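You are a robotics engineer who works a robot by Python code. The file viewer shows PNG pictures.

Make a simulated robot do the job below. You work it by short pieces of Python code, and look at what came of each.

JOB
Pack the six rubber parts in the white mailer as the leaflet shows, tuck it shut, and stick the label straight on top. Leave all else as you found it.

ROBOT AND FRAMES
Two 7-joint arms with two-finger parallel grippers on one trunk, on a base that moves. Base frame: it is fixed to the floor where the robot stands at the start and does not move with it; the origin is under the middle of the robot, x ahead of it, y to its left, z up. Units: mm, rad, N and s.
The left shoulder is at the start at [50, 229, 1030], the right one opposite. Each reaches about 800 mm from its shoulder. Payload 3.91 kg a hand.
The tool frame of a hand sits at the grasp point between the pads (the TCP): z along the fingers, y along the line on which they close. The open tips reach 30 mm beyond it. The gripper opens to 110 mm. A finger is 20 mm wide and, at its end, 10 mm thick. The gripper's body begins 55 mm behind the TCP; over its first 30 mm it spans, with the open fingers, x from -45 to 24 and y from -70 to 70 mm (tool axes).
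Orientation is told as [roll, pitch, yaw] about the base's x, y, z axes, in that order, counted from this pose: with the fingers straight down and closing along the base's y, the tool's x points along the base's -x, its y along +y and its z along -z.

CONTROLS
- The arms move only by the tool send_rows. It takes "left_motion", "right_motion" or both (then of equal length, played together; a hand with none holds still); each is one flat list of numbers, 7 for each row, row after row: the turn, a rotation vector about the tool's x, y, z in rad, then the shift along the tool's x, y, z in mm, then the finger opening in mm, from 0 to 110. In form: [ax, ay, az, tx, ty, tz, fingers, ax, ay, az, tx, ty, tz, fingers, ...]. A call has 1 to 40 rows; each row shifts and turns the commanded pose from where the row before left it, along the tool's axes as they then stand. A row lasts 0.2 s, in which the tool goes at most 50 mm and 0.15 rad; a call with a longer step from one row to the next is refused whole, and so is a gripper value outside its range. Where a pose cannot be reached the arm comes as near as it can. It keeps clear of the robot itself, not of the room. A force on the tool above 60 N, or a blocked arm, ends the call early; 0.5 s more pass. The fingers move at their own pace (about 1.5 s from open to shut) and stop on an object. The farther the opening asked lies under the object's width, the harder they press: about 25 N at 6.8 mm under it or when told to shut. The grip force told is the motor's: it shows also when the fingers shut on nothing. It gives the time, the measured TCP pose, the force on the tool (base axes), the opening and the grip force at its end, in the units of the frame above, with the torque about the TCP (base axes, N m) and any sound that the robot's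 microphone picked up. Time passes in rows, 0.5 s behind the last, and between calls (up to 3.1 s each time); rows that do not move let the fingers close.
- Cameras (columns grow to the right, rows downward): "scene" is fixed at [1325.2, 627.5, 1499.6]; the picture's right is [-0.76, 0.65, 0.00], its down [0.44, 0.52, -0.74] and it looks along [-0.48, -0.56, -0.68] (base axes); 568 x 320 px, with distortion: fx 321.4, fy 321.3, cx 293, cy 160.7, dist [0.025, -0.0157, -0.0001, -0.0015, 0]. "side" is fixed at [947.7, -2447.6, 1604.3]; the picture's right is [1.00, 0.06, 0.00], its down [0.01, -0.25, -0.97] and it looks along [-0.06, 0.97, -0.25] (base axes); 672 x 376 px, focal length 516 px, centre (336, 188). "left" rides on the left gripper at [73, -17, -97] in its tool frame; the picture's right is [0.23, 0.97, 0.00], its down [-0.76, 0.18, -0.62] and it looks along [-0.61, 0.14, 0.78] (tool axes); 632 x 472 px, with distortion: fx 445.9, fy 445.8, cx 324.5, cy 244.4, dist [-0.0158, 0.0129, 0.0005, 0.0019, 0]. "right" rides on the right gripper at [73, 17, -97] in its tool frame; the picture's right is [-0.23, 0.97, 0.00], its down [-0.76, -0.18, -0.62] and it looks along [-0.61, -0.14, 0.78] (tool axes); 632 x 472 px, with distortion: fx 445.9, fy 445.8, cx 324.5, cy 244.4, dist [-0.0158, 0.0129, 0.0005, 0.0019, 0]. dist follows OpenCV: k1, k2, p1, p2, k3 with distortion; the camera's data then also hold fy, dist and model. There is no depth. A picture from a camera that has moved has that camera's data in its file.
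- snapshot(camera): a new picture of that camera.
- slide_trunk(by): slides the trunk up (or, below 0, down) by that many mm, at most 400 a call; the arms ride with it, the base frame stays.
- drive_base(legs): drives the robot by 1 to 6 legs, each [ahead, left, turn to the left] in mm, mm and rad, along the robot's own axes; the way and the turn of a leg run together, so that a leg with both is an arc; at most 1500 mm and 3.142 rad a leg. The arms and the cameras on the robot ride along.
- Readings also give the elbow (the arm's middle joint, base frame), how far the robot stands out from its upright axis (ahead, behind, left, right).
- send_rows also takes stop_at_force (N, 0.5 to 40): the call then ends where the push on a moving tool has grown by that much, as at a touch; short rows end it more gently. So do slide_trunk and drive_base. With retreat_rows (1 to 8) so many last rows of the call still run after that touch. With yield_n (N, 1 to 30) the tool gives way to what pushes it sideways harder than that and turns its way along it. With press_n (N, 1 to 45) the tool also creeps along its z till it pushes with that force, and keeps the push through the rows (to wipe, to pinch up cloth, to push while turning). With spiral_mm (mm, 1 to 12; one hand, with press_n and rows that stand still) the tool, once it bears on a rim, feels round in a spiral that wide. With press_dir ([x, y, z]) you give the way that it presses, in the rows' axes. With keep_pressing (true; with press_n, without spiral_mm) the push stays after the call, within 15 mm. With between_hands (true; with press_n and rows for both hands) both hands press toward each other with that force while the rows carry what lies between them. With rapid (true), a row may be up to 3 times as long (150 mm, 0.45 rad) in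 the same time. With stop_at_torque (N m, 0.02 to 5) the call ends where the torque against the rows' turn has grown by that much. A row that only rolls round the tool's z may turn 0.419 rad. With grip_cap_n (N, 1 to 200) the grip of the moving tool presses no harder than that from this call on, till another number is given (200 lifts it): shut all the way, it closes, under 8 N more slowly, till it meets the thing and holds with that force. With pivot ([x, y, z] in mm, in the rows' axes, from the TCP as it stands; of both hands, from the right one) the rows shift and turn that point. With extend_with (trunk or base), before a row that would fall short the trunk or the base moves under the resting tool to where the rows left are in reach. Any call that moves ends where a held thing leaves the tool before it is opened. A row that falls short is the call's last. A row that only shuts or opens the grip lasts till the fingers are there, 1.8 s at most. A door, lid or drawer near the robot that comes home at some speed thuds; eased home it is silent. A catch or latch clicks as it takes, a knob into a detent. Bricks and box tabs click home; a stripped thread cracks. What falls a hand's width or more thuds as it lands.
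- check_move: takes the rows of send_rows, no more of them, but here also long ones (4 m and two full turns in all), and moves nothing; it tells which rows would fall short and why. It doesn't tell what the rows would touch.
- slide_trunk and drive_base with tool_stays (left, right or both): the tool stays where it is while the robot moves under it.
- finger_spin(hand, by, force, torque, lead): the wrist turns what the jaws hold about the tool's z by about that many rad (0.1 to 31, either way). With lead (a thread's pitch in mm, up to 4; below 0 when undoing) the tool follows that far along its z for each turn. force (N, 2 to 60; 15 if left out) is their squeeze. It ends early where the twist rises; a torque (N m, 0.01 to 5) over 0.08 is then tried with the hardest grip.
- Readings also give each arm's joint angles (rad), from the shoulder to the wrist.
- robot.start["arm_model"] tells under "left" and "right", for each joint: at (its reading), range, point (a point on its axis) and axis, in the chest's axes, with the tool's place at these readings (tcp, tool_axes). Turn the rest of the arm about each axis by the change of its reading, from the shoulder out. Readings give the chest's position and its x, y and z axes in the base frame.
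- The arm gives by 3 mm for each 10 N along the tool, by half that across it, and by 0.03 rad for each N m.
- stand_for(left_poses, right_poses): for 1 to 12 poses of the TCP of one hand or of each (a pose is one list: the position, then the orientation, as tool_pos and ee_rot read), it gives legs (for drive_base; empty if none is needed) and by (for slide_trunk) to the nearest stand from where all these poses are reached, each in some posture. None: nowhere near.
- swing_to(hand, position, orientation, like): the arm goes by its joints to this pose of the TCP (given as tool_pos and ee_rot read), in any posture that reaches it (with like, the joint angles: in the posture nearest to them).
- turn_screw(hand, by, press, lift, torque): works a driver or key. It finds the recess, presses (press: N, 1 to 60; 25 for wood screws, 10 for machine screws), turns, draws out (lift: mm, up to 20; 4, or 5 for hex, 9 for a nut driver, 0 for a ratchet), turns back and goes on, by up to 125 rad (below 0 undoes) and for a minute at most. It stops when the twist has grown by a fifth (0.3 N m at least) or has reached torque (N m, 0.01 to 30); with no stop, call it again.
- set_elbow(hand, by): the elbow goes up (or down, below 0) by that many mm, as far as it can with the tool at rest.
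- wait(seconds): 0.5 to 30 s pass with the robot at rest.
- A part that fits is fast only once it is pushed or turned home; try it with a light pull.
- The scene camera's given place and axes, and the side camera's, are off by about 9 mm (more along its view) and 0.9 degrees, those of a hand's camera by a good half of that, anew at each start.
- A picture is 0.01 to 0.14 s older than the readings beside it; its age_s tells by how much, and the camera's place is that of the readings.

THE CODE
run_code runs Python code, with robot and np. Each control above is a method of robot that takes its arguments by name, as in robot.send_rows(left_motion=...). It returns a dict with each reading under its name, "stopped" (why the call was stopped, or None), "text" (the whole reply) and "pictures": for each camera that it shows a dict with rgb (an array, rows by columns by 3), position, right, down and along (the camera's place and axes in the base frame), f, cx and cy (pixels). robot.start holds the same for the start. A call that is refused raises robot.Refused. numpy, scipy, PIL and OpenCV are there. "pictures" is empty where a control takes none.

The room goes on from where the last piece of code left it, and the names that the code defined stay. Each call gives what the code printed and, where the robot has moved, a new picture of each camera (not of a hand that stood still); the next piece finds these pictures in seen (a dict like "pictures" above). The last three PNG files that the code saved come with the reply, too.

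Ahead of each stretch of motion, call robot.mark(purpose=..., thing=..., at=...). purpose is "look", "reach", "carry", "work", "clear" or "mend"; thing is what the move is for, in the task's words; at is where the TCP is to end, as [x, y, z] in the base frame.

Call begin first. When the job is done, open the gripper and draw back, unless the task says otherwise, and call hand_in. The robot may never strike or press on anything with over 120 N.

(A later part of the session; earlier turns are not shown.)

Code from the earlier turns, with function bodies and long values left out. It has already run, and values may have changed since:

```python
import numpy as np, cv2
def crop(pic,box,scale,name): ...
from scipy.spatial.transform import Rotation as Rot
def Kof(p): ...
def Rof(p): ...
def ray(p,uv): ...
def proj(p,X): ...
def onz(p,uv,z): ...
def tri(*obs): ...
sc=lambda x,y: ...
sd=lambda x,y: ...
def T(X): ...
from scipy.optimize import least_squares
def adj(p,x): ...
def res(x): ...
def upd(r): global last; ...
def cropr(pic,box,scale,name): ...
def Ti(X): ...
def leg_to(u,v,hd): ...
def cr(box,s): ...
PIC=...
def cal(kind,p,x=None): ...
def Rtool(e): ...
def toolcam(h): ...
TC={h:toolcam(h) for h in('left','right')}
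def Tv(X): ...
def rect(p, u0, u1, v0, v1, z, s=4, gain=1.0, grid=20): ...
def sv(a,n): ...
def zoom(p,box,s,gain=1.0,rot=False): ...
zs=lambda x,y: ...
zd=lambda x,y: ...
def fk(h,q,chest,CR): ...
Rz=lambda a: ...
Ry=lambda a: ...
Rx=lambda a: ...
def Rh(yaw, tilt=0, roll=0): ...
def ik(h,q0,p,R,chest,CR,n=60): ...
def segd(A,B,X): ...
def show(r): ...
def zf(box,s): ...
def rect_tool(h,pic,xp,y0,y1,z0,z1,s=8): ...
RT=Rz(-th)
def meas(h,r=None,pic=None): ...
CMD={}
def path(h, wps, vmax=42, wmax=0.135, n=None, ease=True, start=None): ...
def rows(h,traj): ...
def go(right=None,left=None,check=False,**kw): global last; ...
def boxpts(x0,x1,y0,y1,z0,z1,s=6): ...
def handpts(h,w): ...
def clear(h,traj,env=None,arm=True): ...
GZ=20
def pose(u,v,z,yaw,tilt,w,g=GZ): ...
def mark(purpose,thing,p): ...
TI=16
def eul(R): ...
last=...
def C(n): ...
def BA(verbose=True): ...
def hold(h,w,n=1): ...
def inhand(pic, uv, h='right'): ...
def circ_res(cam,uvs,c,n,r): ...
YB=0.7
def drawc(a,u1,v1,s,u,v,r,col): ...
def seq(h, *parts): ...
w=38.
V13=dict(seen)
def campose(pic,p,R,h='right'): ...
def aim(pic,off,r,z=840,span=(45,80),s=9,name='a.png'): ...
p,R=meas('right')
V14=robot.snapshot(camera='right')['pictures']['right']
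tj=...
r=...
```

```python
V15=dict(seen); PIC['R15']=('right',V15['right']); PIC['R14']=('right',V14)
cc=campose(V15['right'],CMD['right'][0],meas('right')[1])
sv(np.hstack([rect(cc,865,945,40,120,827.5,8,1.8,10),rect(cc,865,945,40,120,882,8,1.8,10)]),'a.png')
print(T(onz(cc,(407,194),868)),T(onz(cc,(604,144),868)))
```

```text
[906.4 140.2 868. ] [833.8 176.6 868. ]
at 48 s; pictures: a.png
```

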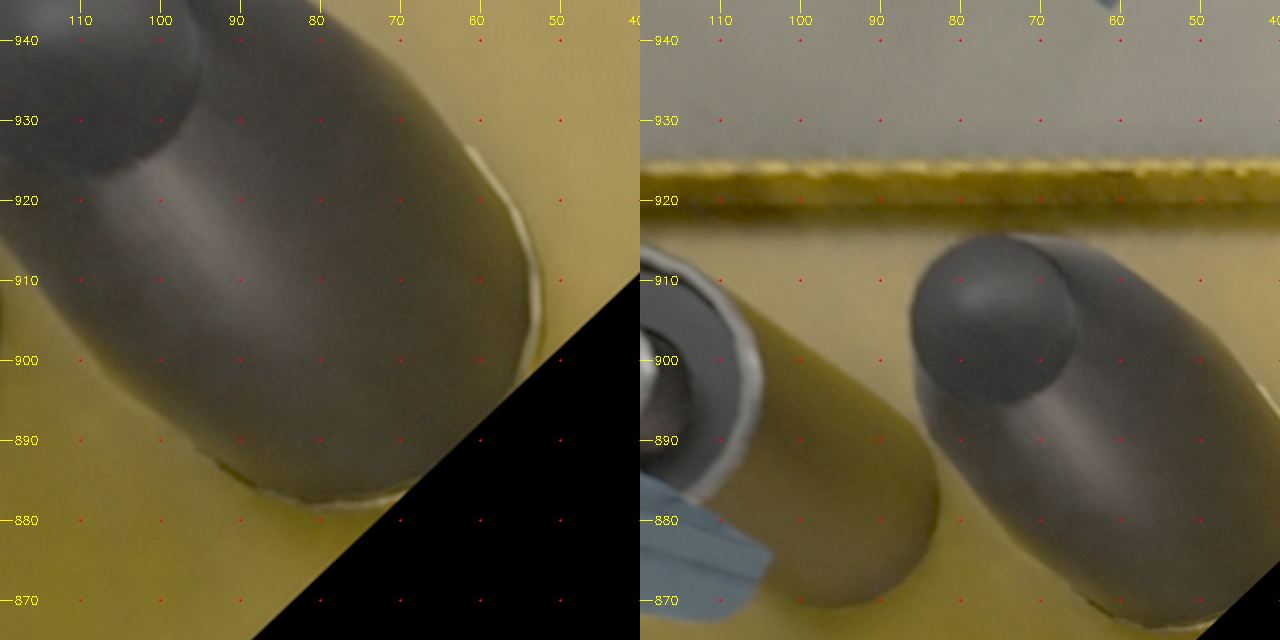

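```python
tj=seq('right',('p',[pose(905.5,77.5,885,58,TI,66),pose(905.8,77.8,856.5,58,TI,64)],dict(vmax=25)),('g',34))
mark('reach','bump stop',tj[-1][0]); r=go(right=tj)
```

```text
right 6 rows; error [-0.2 -1.1 -0.5] mrad [-1.4  2.  -0. ]
t 50.4 stopped: None
left pos [ 788.3  425.7 1210. ] z [-0.001, -0.0, -1.0] y [-0.009, 1.0, 0.0] F [-0.6  0.5  0.5] w 109.9 gf 0.1 elbow [ 640.   652.1 1268. ] q [1.578, 0.719, -1.119, 1.775, 1.676, -2.016, 1.08]
right pos [902.7  72.  875.2] z [0.144, 0.232, -0.962] y [-0.848, 0.53, 0.001] F [-0.  -0.2 -0.1] w 45.6 gf 24.5 elbow [ 658.  -149.4 1172.1] q [1.255, 0.579, -1.716, 1.274, 1.487, -0.927, -0.298]
base [350.7 226.8] -0.363 chest [ 351.1  230.  1257.8]
  > right joints allow a turn about the tool's z of: [3.316, -2.618]
at 50 s; pictures: scene, right, side
```

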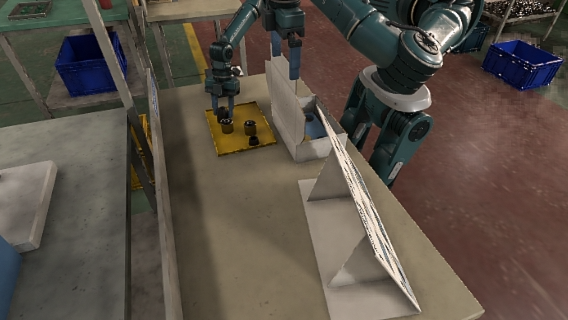

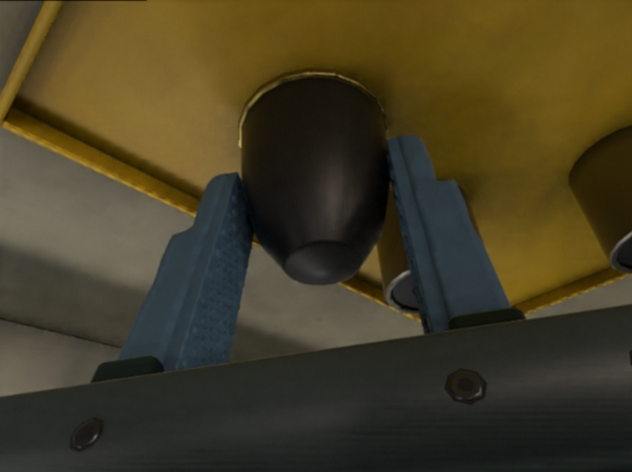

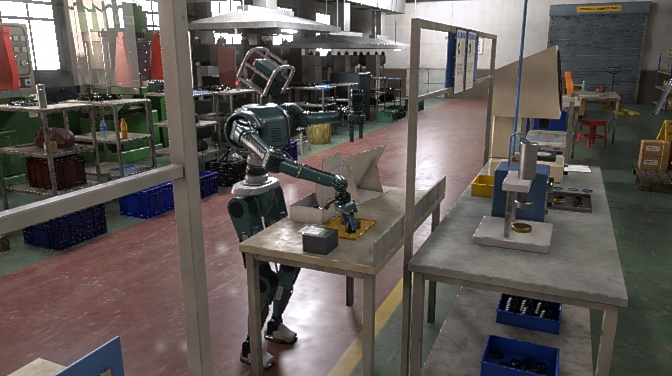

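```python
V16=dict(seen)
def base_off(pic,edge,r,dz):
    # base circle of radius r, dz under G, from edge pixels; offset in (forward,left) of the hand
    Rr=Rh(0,TI); c0=np.array([0,0,GZ])+Rr.T@[0,0,-dz]; camt=cal('right',TC['right']); n=Rr.T@[0,0,1.]
    s=least_squares(lambda x:circ_res(camt,edge,c0+Rr.T@[x[0],x[1],0],n,r),[0,0]); print('offset',s.x,'rms',np.sqrt(np.mean(s.fun**2)).round(2)); return s.x
sv(zoom(V16['right'],(220,50,410,300),5,1.6),'a.png')
w=34.
tj=path('right',[pose(904,75,885,58,TI,w),pose(880,55,935,56,TI,w),pose(775,-8,960,42,TI,w),pose(682,18,964,14,TI,w),pose(662,120,958,1,TI,w),pose(681,180,928,YB,TI,w),pose(690,186,880,YB,TI,w)])
clear('right',tj)
for p,R,w_ in tj: print(p+GZ*R[:,2],end=' ')
mark('carry','bump stop',tj[-1][0]); r=go(right=tj)
```

```text
clearances<40: {('body', 'lid'): (22.6, 16), ('fing', 'walls'): (13.8, 16), ('fing', 'lid'): (31.3, 16)} ikerr 0.0001 q [1.16, 0.43, -1.81, 2.09, 0.76, -1.47, 1.77] elbow [ 667.7 -108.2 1136.7]
[905.6  77.3 866.1] [902.2  73.1 894.6] [886.4  59.9 928.7] [857.8  37.7 945. ] [826.   14.5 953.1] [791.1  -4.5 958.5] [755.2  -7.2 961.2] [727.4  -2.9 962.6] [704.    4.3 963.5] [684.9  15.2 964. ] [672.1  43.5 963.2] [664.9  82.6 961.2] [662.1 122.4 957.7] [670.9 159.6 945.7] [683.8 182.6 917.9] [688.8 185.8 889.6] [690. 186. 880.] right 17 rows; error [ 0.4  0.6 -1.4] mrad [0.9 1.3 4.1]
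t 54.2 stopped: None
left pos [ 788.4  425.7 1210.1] z [-0.001, -0.0, -1.0] y [-0.009, 1.0, 0.0] F [ 0.5 -0.1 -0.1] w 109.9 gf 0.0 elbow [ 641.7  653.7 1272.9] q [1.573, 0.721, -1.121, 1.778, 1.672, -2.012, 1.08]
right pos [684.9 186.5 897.8] z [0.274, 0.005, -0.962] y [-0.016, 1.0, 0.001] F [-0.9  0.3 -0.4] w 45.6 gf 24.8 elbow [ 662.4 -109.6 1132.7] q [1.131, 0.438, -1.791, 2.077, 0.742, -1.477, 1.751]
base [350.7 226.8] -0.363 chest [ 351.3  230.8 1261.2]
  > right joints allow a turn about the tool's z of: [2.269, -5.411]
at 54 s; pictures: scene, right, side, a.png
```

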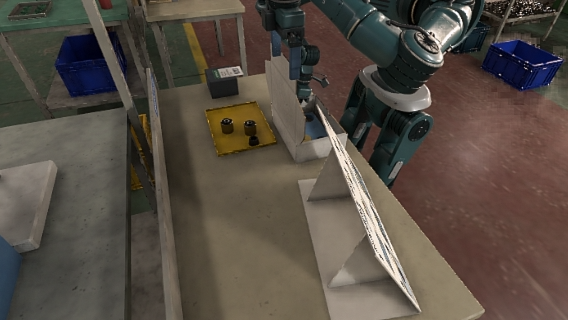

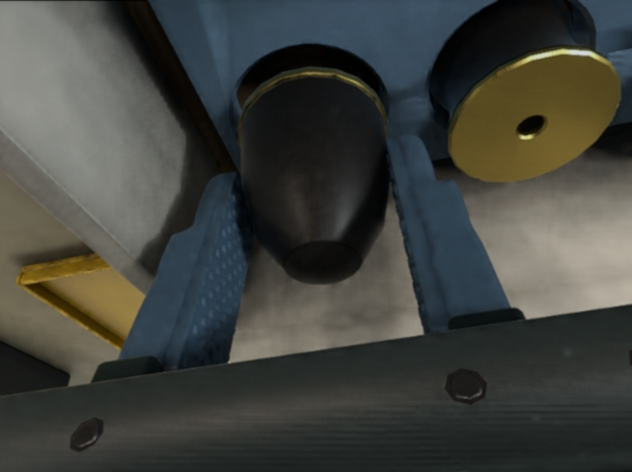

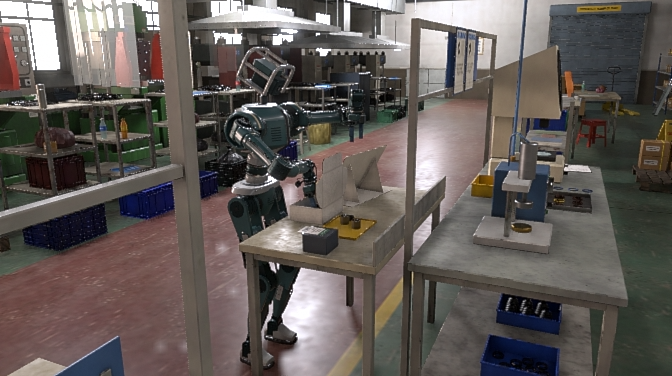

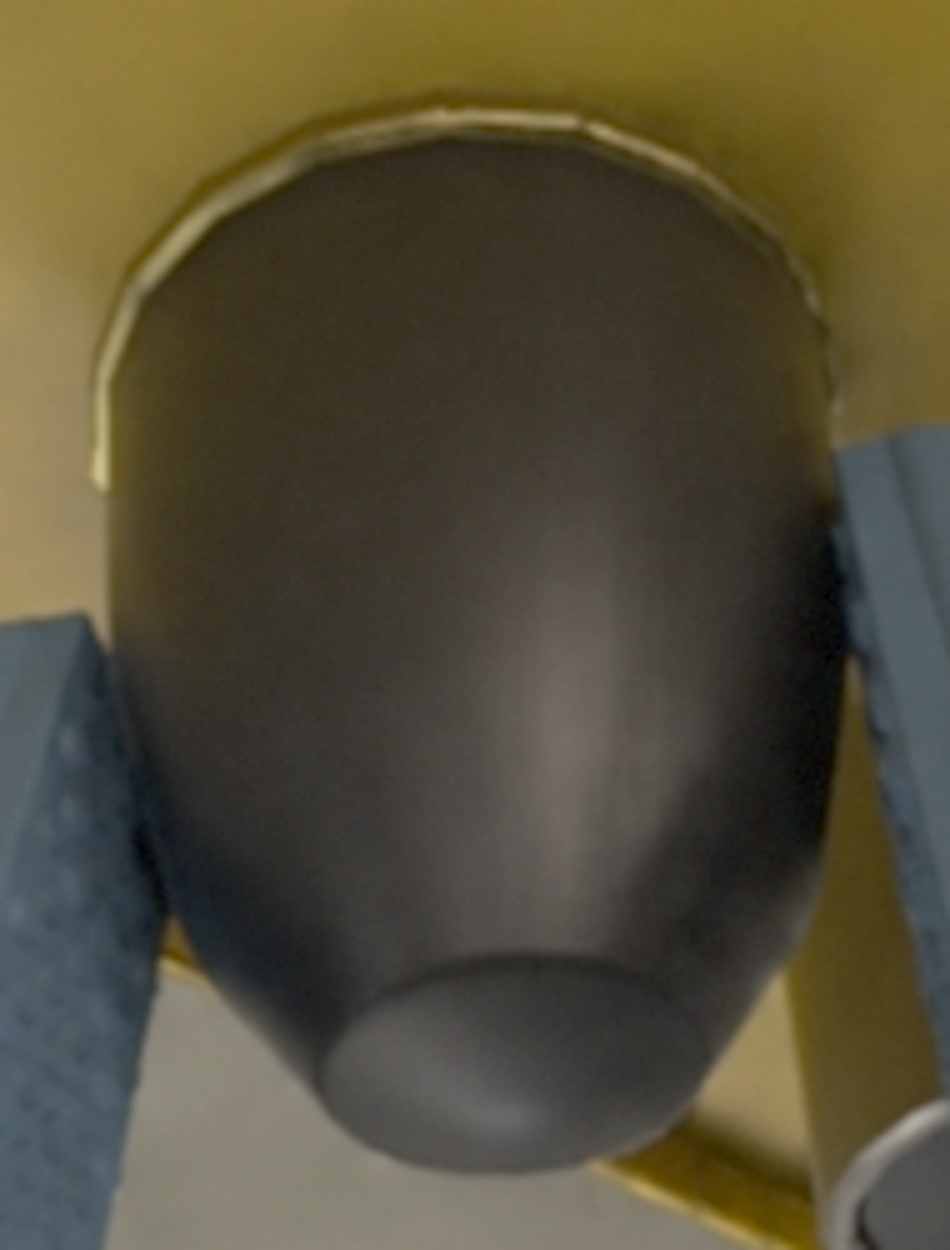

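```python
V17=dict(seen); z16=zf((220,50),5)
edge=[z16(*p) for p in[(90,380),(120,275),(200,185),(310,120),(440,92),(575,100),(700,155),(785,235),(832,340)]]
off=base_off(V16['right'],edge,25.2,29.8)
aim(V17['right'],off,25.2,z=841)
```

```text
offset [0.1 0.1] rms 0.09
footprint centre [690.1 186.2]
at 54 s; pictures: a.png
```

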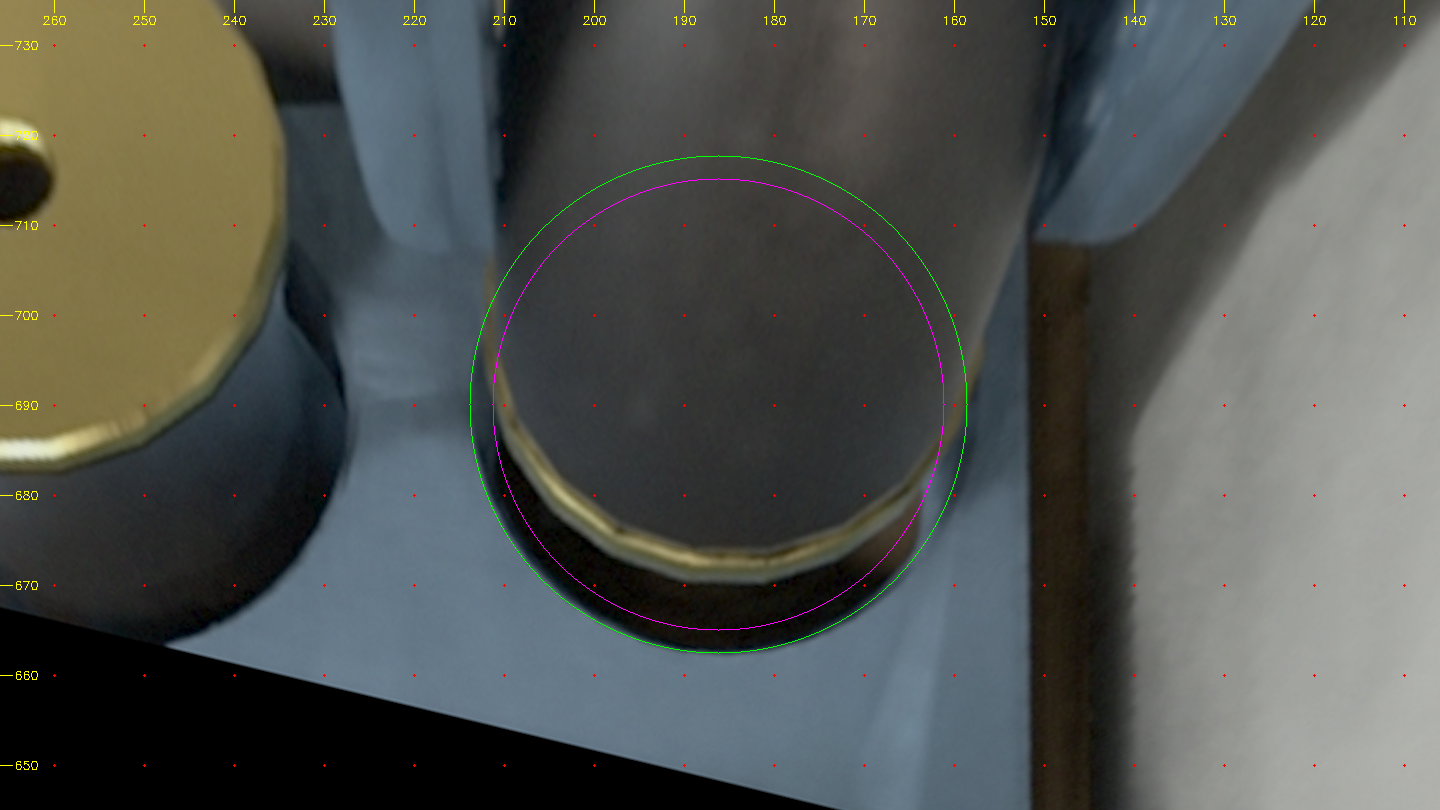

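```python
tj=path('right',[pose(690.3,185.9,852.5,YB,TI,w)],vmax=5)
mark('work','bump stop, press into its pocket',tj[-1][0]); r=go(right=tj,stop_at_force=12)
p,R=meas('right'); print('G',p+GZ*R[:,2], r['right_wrist_torque'])
```

```text
right 8 rows; error [-1.9  0.2 16.9] mrad [-0.   1.3  4.8]
t 55.9 stopped: stopped in row 6 (right hand): the force on the tool changed by as much as was asked; the commanded pose now lies on the row's line, as far along as the tool got
left pos [ 788.   425.9 1210.2] z [-0.001, -0.0, -1.0] y [-0.009, 1.0, 0.0] F [-0.3 -0.3  0.5] w 109.9 gf 0.1 elbow [ 642.3  652.1 1270.2] q [1.573, 0.721, -1.121, 1.778, 1.672, -2.012, 1.08]
right pos [682.8 186.  888.6] z [0.274, 0.005, -0.962] y [-0.017, 1.0, 0.0] F [-0.5 -0.3  0. ] w 45.6 gf 25.2 elbow [ 659.9 -112.7 1126.5] q [1.108, 0.44, -1.799, 2.059, 0.719, -1.461, 1.745]
base [350.8 226.8] -0.363 chest [ 351.   230.6 1261.1]
  > right joints allow a turn about the tool's z of: [2.269, -5.411]
  > stopped in row 6 (right hand): the force on the tool changed by as much as was asked; the commanded pose now lies on the row's line, as far along as the tool got
G [688.3 186.1 869.4] [0.02, 0.02, -0.03]
at 56 s; pictures: scene, right, side
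```

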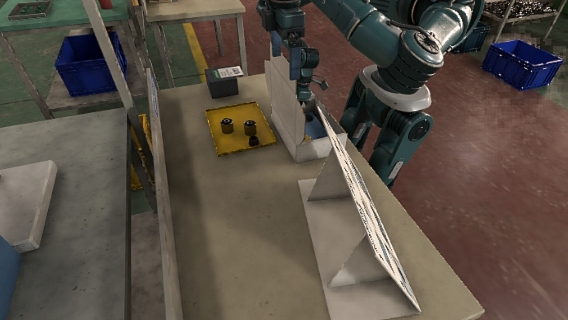

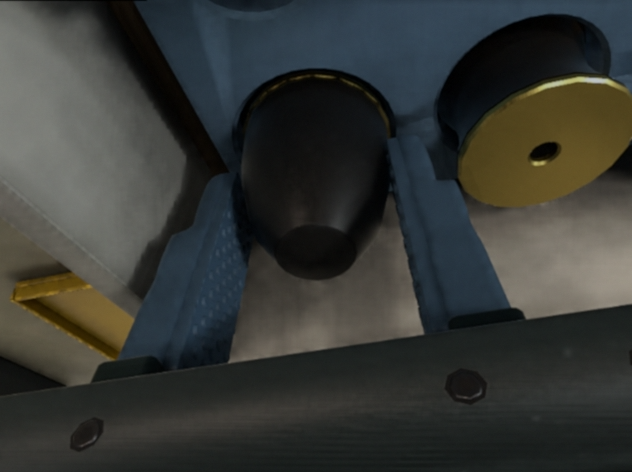

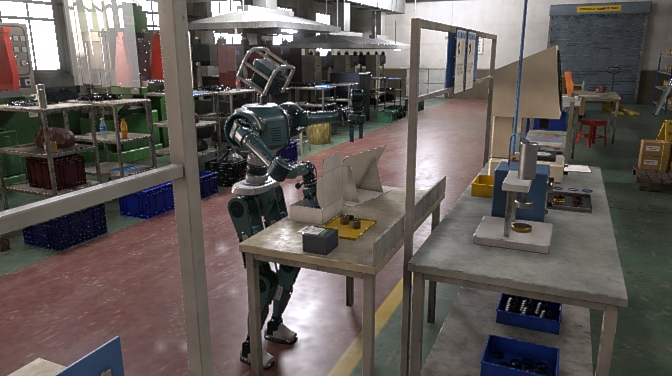

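```python
V18=dict(seen)
sv(np.hstack([zoom(V17['right'],(220,30,410,300),4,2.0),zoom(V18['right'],(220,30,410,300),4,2.0)]),'a.png')
p,R=meas('right',last,V18['right']); print('G avg',p+GZ*R[:,2], 'cam only',T(V18['right']['position'])-R@TC['right']['position']+GZ*R[:,2])
CMD['right']=list(pose(690.2,185.9,869.4,YB,TI,w))
aim(V18['right'],off,25.2,z=840,name='b.png')
```

```text
G avg [688.5 186.9 868.5] cam only [688.6 187.7 867.7]
footprint centre [690.3 186. ]
at 56 s; pictures: a.png, b.png
```

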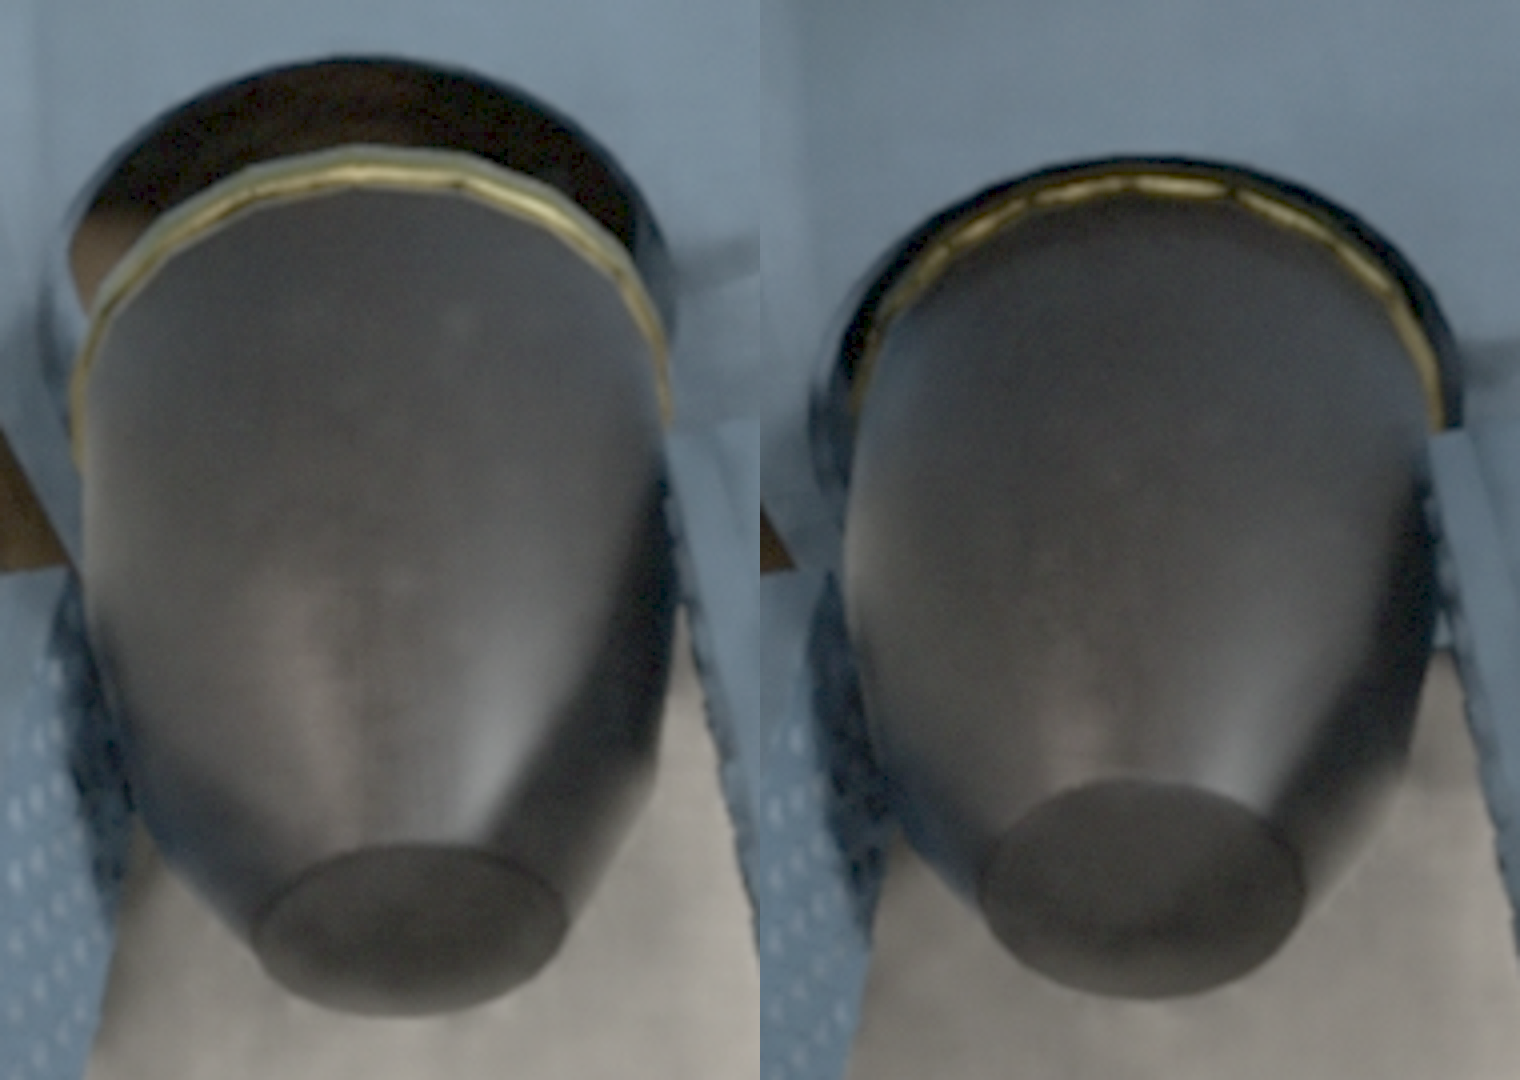

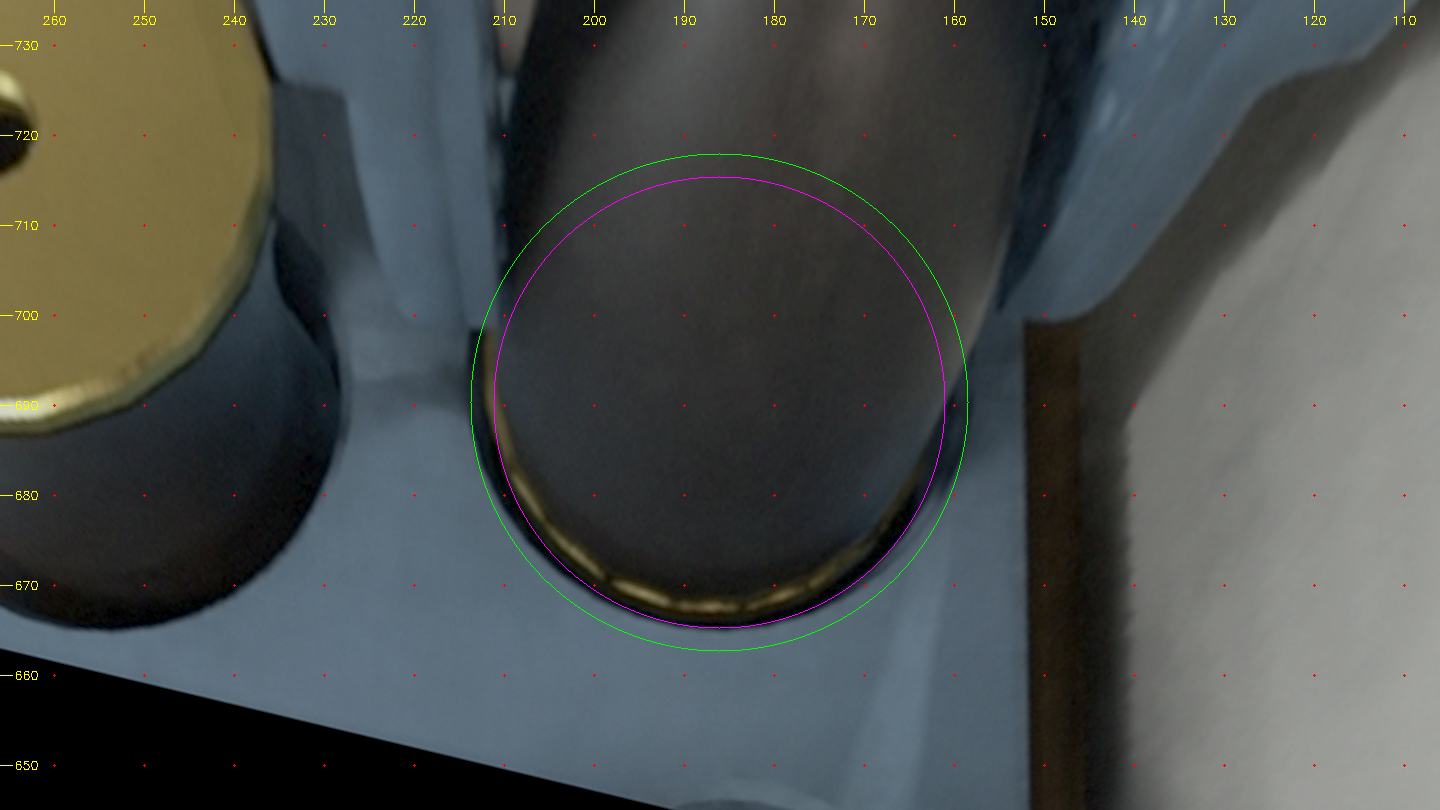

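```python
z17=zf((220,30),4); camt=cal('right',TC['right']); Rr=Rh(0,TI); up_t=Rr.T@[0,0,1.]
capA=[z17(*p) for p in[(250,945),(290,885),(400,843),(510,865),(568,925)]]; ringA=[z17(*p) for p in[(80,400),(140,262),(250,187),(360,172),(460,183),(560,225),(630,290),(665,380)]]
capB=[z17(*p) for p in[(222,900),(265,820),(385,779),(490,808),(545,885)]]; ringB=[z17(*p) for p in[(100,380),(170,265),(275,198),(375,185),(470,195),(570,242),(635,300),(675,390)]]
b0=np.array([0,0,GZ])+Rr.T@[0.1,0.1,-29.8]
sA=least_squares(lambda x:np.r_[circ_res(camt,capA,b0+up_t*x[0],up_t,x[1]),circ_res(camt,ringA,b0+up_t*x[2],up_t,x[3])],[55,10,2,25]); print(sA.x,np.abs(sA.fun).max()); d=sA.x
def fB(x):
    n=Rot.from_rotvec([x[3],x[4],0]).apply(up_t); b=b0+Rr.T@x[:3]; g=b+n*20.5-(b0+up_t*20.5)
    return np.r_[circ_res(camt,capB,b+n*d[0],n,d[1]),circ_res(camt,ringB,b+n*d[2],n,d[3]),g*0.1]
sB=least_squares(fB,np.zeros(5)); n=Rot.from_rotvec([sB.x[3],sB.x[4],0]).apply(up_t); print('base shift',sB.x[:3],'tip deg',np.degrees(sB.x[3:]),'axis',np.round(Rr@n,3).tolist(),np.abs(sB.fun).max())
```

```text
[53.1 10.8  1.5 24.7] 0.5278583928935277
base shift [2.8 0.6 1.3] tip deg [-0.8 -9.3] axis [-0.161, -0.014, 0.987] 0.25183722983264367
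at 56 s; pictures: none, as the robot has not moved
```

```python
bB=b0+Rr.T@sB.x[:3]
def at_base(u,v,z,tilt,w,b): 
    R=Rh(YB,tilt); return (np.array([u,v,z])-R@b,R,w)
CMD['right']=list(pose(688.6,186.2,869.0,YB,TI,w))
print('base now',CMD['right'][0]+CMD['right'][1]@bB)
tj=path('right',[at_base(688.8,186.2,841.5,9,w,bB),at_base(688.8,186.2,836,7,w,bB),at_base(688.8,186.2,823,7,w,bB)],vmax=5,wmax=0.06)
clear('right',tj)
mark('mend','bump stop, set upright and press into its pocket',tj[-1][0]); r=go(right=tj,stop_at_force=12)
p,R=meas('right'); print('base',p+R@bB, r['right_wrist_torque'])
```

```text
base now [691.5 187.  840.5]
clearances<40: {('fing', 'lid'): (32.2, 7), ('fing', 'walls'): (13.3, 2), ('body', 'lid'): (8.6, 6), ('body', 'walls'): (25.2, 7), ('fore', 'lid'): (33.2, 4)} ikerr 0.0001 q [1.1, 0.44, -1.76, 1.94, 0.89, -1.39, 1.62] elbow [ 660.  -108.3 1125.3]
right 8 rows; error [1.3 0.4 5.2] mrad [-5.   0.1 -2.8]
t 58.2 stopped: stopped in row 8 (right hand): the force on the tool changed by as much as was asked; the commanded pose now lies on the row's line, as far along as the tool got
left pos [ 788.2  425.8 1210.2] z [-0.001, -0.0, -1.0] y [-0.009, 1.0, 0.0] F [-0.4 -0.1 -0.6] w 109.9 gf 0.0 elbow [ 641.8  654.9 1269.1] q [1.573, 0.721, -1.121, 1.777, 1.672, -2.012, 1.08]
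right pos [689.2 185.8 876.7] z [0.122, -0.004, -0.993] y [-0.009, 1.0, -0.005] F [-0.2  2.1  0.2] w 45.6 gf 25.6 elbow [ 658.3 -109.2 1124. ] q [1.1, 0.438, -1.742, 1.948, 0.906, -1.414, 1.614]
base [350.7 226.8] -0.363 chest [ 351.   230.7 1261.1]
  > right joints allow a turn about the tool's z of: [2.269, -5.061]
  > stopped in row 8 (right hand): the force on the tool changed by as much as was asked; the commanded pose now lies on the row's line, as far along as the tool got
base [690.1 186.3 828.2] [-0.04, 0.0, 0.0]
at 58 s; pictures: scene, right, side
```

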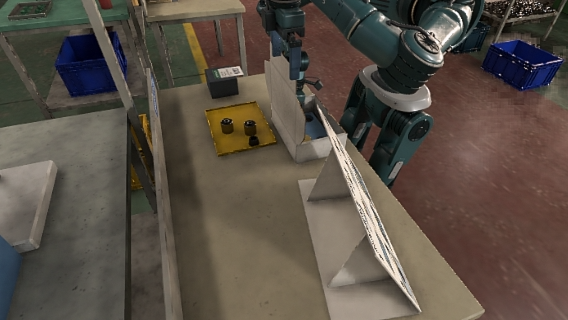

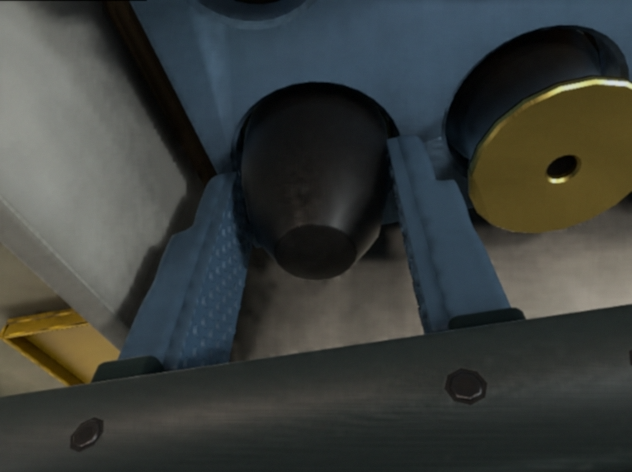

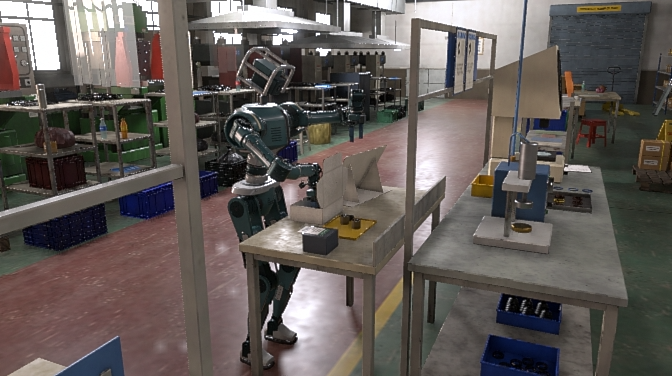

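```python
CMD['right']=list(at_base(689.2,186.2,828.2,7,34,bB)); G=CMD['right'][0]+GZ*CMD['right'][1][:,2]; print(G)
tj=seq('right',('g',54),('p',[pose(G[0],G[1],890,YB,7,54),pose(680,184,925,3,7,54)],dict(vmax=30)))
clear('right',tj)
mark('clear','bump stop',tj[-1][0]); r=go(right=tj)
V19=robot.snapshot(camera='right')['pictures']['right']; sv(zoom(V19,(0,0,632,300),2,1.3),'a.png'); P19=(CMD['right'][0].copy(),meas('right')[1])
TB=6
tj=path('right',[pose(664,125,946,10,7,54),pose(690,10,950,28,7,56),pose(780,-12,950,46,TB,58),pose(868,75,938,55,TB,58),pose(904,141,900,56,TB,58)])
clear('right',tj)
if not r['stopped']:
    mark('reach','bush (first)',tj[-1][0]); r=go(right=tj)
```

```text
[690.8 185.5 856.8]
clearances<40: {('fing', 'lid'): (31.6, 0), ('fing', 'walls'): (3.3, 0), ('body', 'lid'): (8.2, 1), ('body', 'walls'): (30.4, 0), ('fore', 'lid'): (32.8, 0)} ikerr 0.0001 q [1.2, 0.47, -1.67, 2.12, 1.03, -1.53, 1.64] elbow [ 670.3 -116.8 1155.6]
right 6 rows; error [1.9 0.1 0.4] mrad [-1.8 -2.9  1.4]
t 60.1 stopped: None
left pos [ 788.3  425.7 1210.1] z [-0.001, -0.0, -1.0] y [-0.009, 1.0, 0.0] F [0.7 0.1 0.1] w 109.9 gf 0.1 elbow [ 641.8  654.9 1269.1] q [1.573, 0.721, -1.121, 1.778, 1.672, -2.012, 1.08]
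right pos [679.5 184.  945.3] z [0.125, 0.005, -0.992] y [-0.054, 0.999, -0.002] F [0.1 0.1 0. ] w 53.9 gf 0.1 elbow [ 667.2 -117.5 1154.3] q [1.192, 0.471, -1.651, 2.115, 1.025, -1.543, 1.627]
base [350.7 226.8] -0.363 chest [ 351.3  230.6 1261.2]
  > right joints allow a turn about the tool's z of: [1.745, -4.887]
clearances<40: {('fing', 'walls'): (19.7, 0), ('body', 'lid'): (21.3, 0)} ikerr 0.0001 q [1.32, 0.37, -1.66, 1.21, 1.42, -1.22, -0.1] elbow [ 691.2  -87.8 1185.4]
right 15 rows; error [-0.3 -0.8  1. ] mrad [-5.6  0.2 -4.7]
t 63.4 stopped: None
left pos [ 788.3  425.8 1210. ] z [-0.001, -0.0, -1.0] y [-0.009, 1.0, 0.0] F [-0.7 -0.3  0. ] w 109.9 gf 0.0 elbow [ 639.9  655.9 1270.8] q [1.569, 0.724, -1.122, 1.782, 1.669, -2.007, 1.079]
right pos [902.5 138.4 920.9] z [0.059, 0.081, -0.995] y [-0.826, 0.563, -0.003] F [ 0.9 -0.1 -0.4] w 57.8 gf 0.0 elbow [ 688.7  -87.6 1185.2] q [1.312, 0.365, -1.651, 1.196, 1.414, -1.223, -0.103]
base [350.7 226.8] -0.363 chest [ 349.2  229.8 1263.2]
  > right joints allow a turn about the tool's z of: [3.142, -2.793]
at 63 s; pictures: scene, right, side, a.png
```

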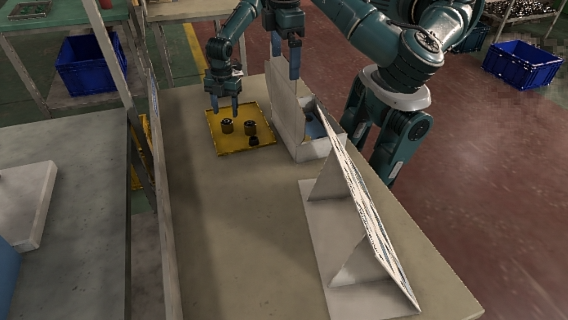

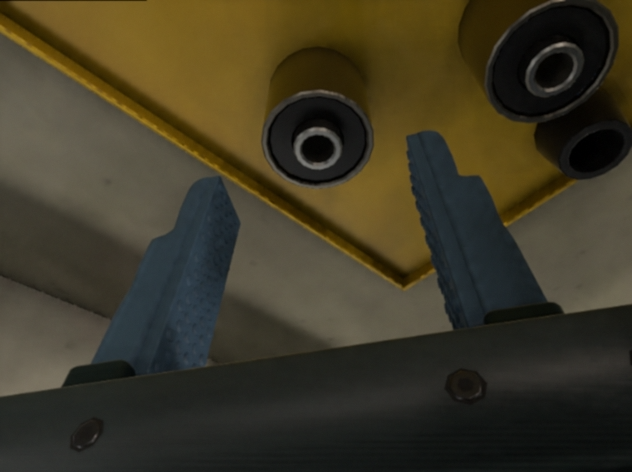

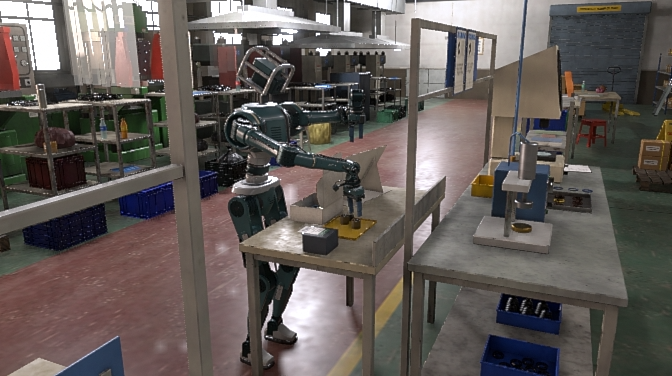

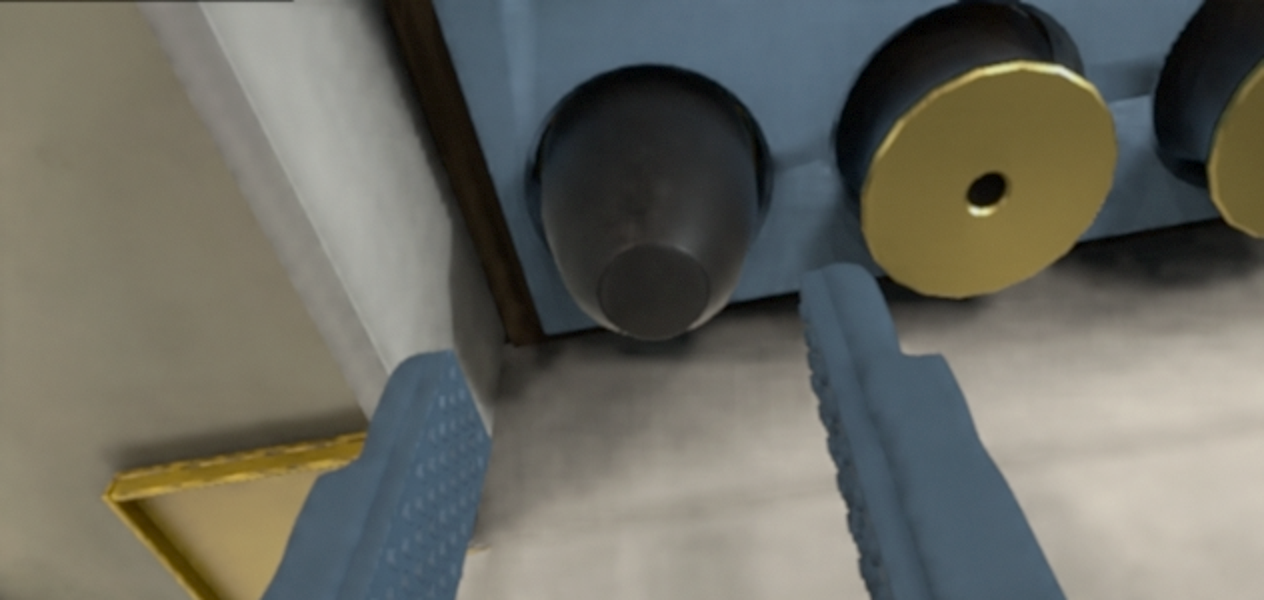

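```python
V20=dict(seen); PIC['R20']=('right',V20['right'])
cc=campose(V20['right'],CMD['right'][0],meas('right')[1]); c=T(onz(cc,(317.5,148),867)); print(c,T(onz(C('R20'),(317.5,148),868)),T(onz(cc,(555,69),867)))
tj=seq('right',('p',[pose(905.8,143.8,856.5,56,TB,54)],dict(vmax=25)),('g',30))
mark('reach','bush (first)',tj[-1][0]); r=go(right=tj)
```

```text
[905.8 143.2 867. ] [903.2 144.3 868. ] [833.5 179.9 867. ]
right 5 rows; error [ 0.8  0.4 -0.1] mrad [-3.7 -2.3 -5.8]
t 65.1 stopped: None
left pos [ 788.3  425.7 1210. ] z [-0.001, -0.0, -1.0] y [-0.009, 1.0, 0.0] F [-0.6  0.1  0.8] w 109.9 gf 0.0 elbow [ 639.9  655.9 1270.8] q [1.569, 0.724, -1.122, 1.782, 1.669, -2.007, 1.079]
right pos [905.5 142.5 876.3] z [0.061, 0.083, -0.995] y [-0.826, 0.564, -0.004] F [-0.2 -0.2  0.7] w 40.8 gf 25.1 elbow [ 687.1  -69.3 1160.9] q [1.234, 0.309, -1.658, 1.08, 1.381, -1.155, -0.15]
base [350.7 226.8] -0.363 chest [ 349.3  229.8 1263.2]
  > right joints allow a turn about the tool's z of: [3.142, -2.793]
at 65 s; pictures: scene, right, side
```

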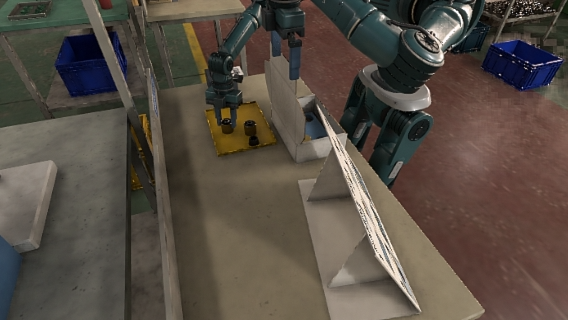

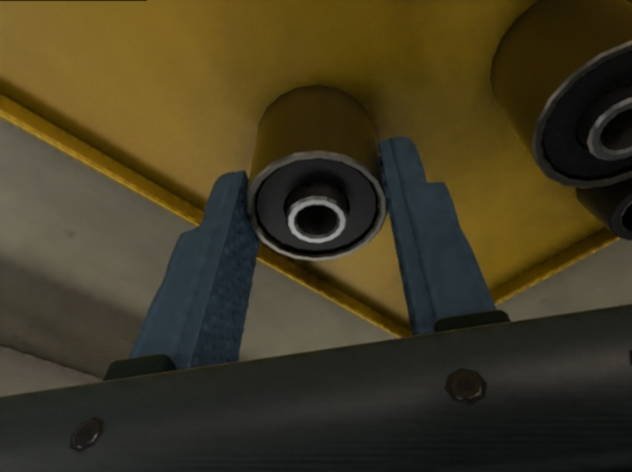

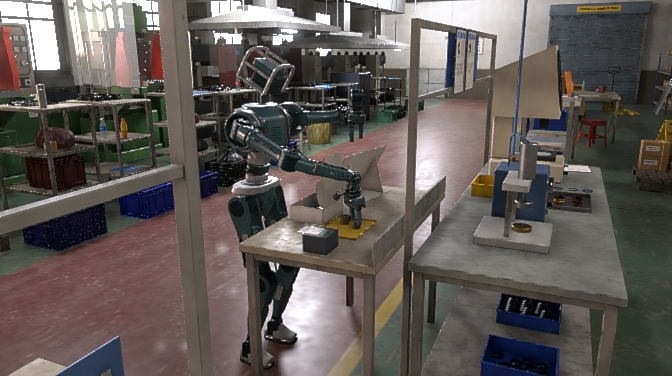

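```python
V21=dict(seen); sv(zoom(V21['right'],(230,70,410,270),6,1.7),'a.png')
w=30.
tj=path('right',[pose(905,142,885,56,TB,w),pose(880,95,935,55,TB,w),pose(780,-8,956,52,TB,w),pose(680,10,960,50,TB,w),pose(632,110,952,50,TB,w),pose(622,178,925,50,TB,w),pose(622,185.5,882,50,TB,w)])
clear('right',tj)
for p,R,w_ in tj: print(p+GZ*R[:,2],end=' ')
r=go(right=tj,check=True)
```

```text
clearances<40: {('body', 'lid'): (35.9, 7), ('fing', 'walls'): (17.2, 16)} ikerr 0.0001 q [1.12, 0.49, -1.81, 2.18, 0.9, -1.39, 0.93] elbow [ 655.7 -124.7 1136.2]
[905.7 143.6 865.8] [903.9 139.7 893.4] [892.1 115.9 922.2] [873.7  85.2 938.3] [852.5  52.5 945.6] [828.5  21.4 950.6] [798.1  -3.4 954.5] [759.4  -7.  957.3] [720.2  -1.5 959. ] [682.1   9.  960. ] [656.5  38.3 958.7] [641.6  74.8 955.9] [631.4 112.9 951.6] [625.  150.8 942.1] [622.  180.4 918.9] [622.  185.2 891.3] [622.  185.5 882. ] 17 rows; every row is in reach
at 65 s; pictures: scene, side, a.png
```

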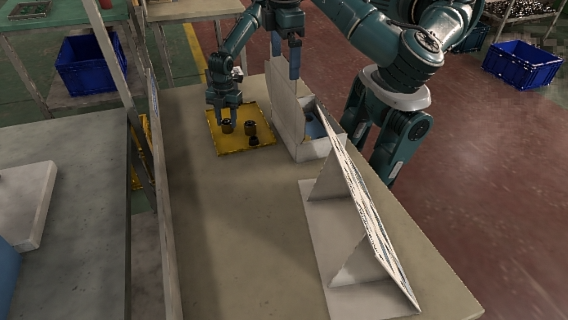

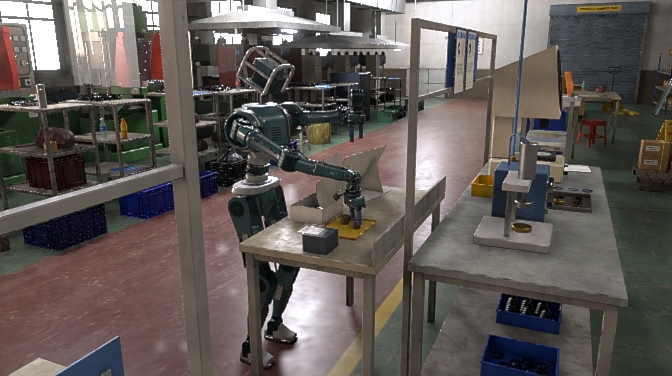

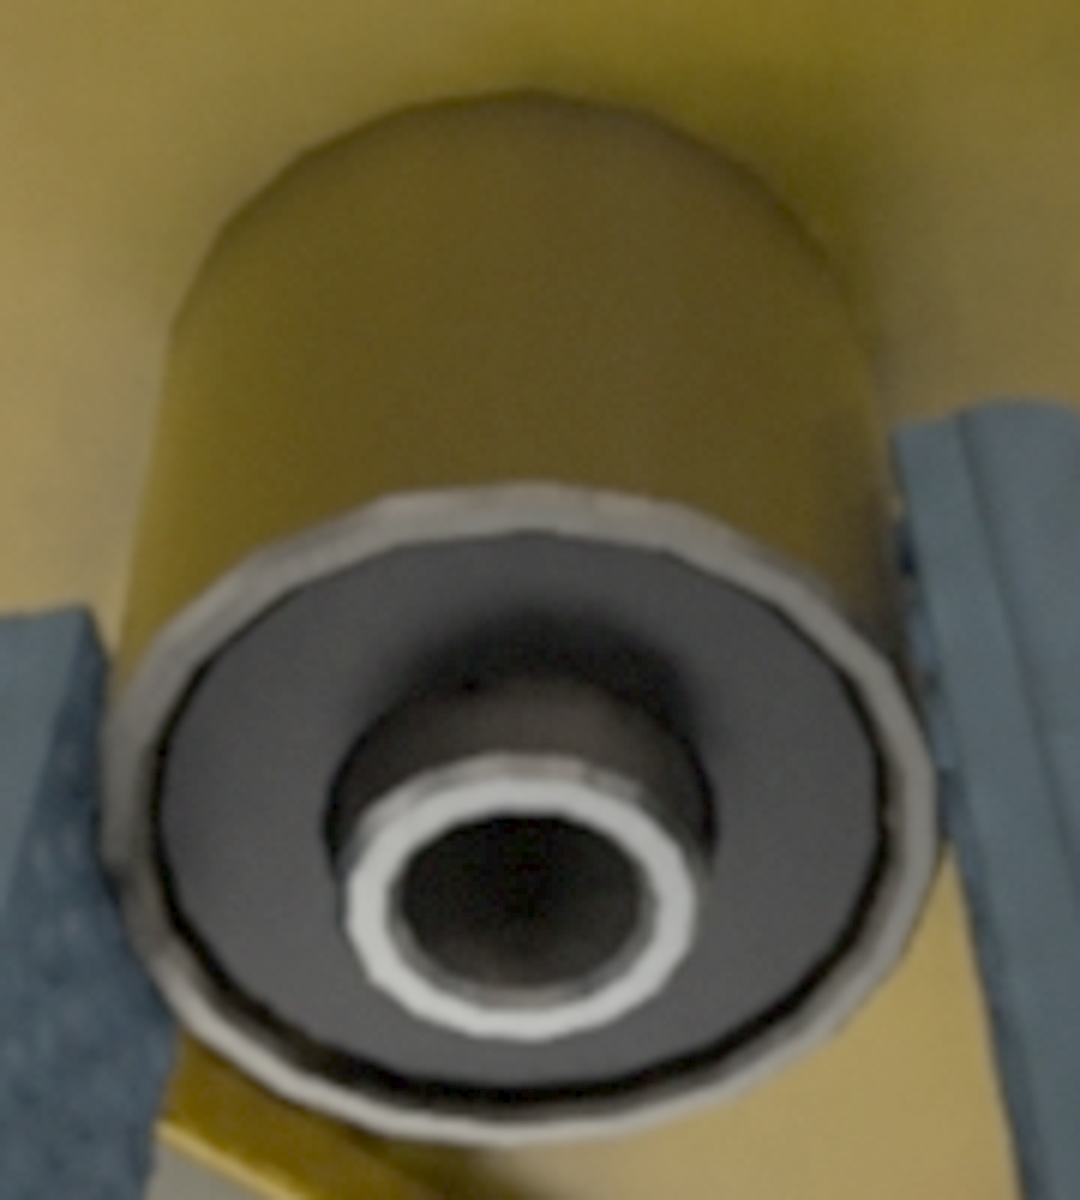

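```python
def cyl_fit(top,bot,r,tilt,H0=36):
    Rr=Rh(0,tilt); camt=cal('right',TC['right']); n=Rr.T@[0,0,1.]; G=np.array([0,0,GZ])
    s=least_squares(lambda x:np.r_[circ_res(camt,top,G+Rr.T@[x[0],x[1],x[2]],n,r),circ_res(camt,bot,G+Rr.T@[x[0],x[1],x[3]],n,r)],[0,0,H0-30,-30]); print('fit',s.x,'rms',np.sqrt(np.mean(s.fun**2)).round(2)); return s.x
z21=zf((230,70),6)
xb=cyl_fit([z21(*p) for p in[(103,790),(160,620),(300,525),(530,480),(720,515),(880,650),(937,800),(900,960),(760,1080),(520,1146),(300,1100),(150,980)]],[z21(*p) for p in[(172,330),(225,225),(310,145),(410,102),(530,88),(640,110),(745,175),(830,265)]],20.4,TB)
mark('carry','bush (first)',tj[-1][0]); r=go(right=tj)
pic=robot.snapshot(camera='right')['pictures']['right']; V22=pic
aim(pic,Rz(np.radians(50))[:2,:2]@xb[:2],20.4,span=(45,65),name='a.png')
```

```text
fit [ -2.1   0.3   7.8 -29.4] rms 0.28
right 17 rows; error [-0.4 -1.3 -0.7] mrad [-2.7  1.   4.2]
t 68.9 stopped: None
left pos [ 788.3  425.8 1210. ] z [-0.001, -0.0, -1.0] y [-0.009, 1.0, 0.0] F [ 0.2 -0.2 -0.3] w 109.9 gf 0.2 elbow [ 640.5  652.7 1268.6] q [1.574, 0.721, -1.121, 1.777, 1.674, -2.014, 1.08]
right pos [620.2 182.6 901.2] z [0.066, 0.078, -0.995] y [-0.769, 0.64, -0.001] F [ 1.1  0.3 -2. ] w 40.8 gf 25.3 elbow [ 657.2 -122.5 1140.5] q [1.141, 0.492, -1.817, 2.194, 0.915, -1.388, 0.93]
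base [350.7 226.8] -0.363 chest [ 350.3  231.  1259.1]
  > right joints allow a turn about the tool's z of: [2.967, -4.538]
footprint centre [620.4 184. ]
at 69 s; pictures: scene, right, side, a.png
```

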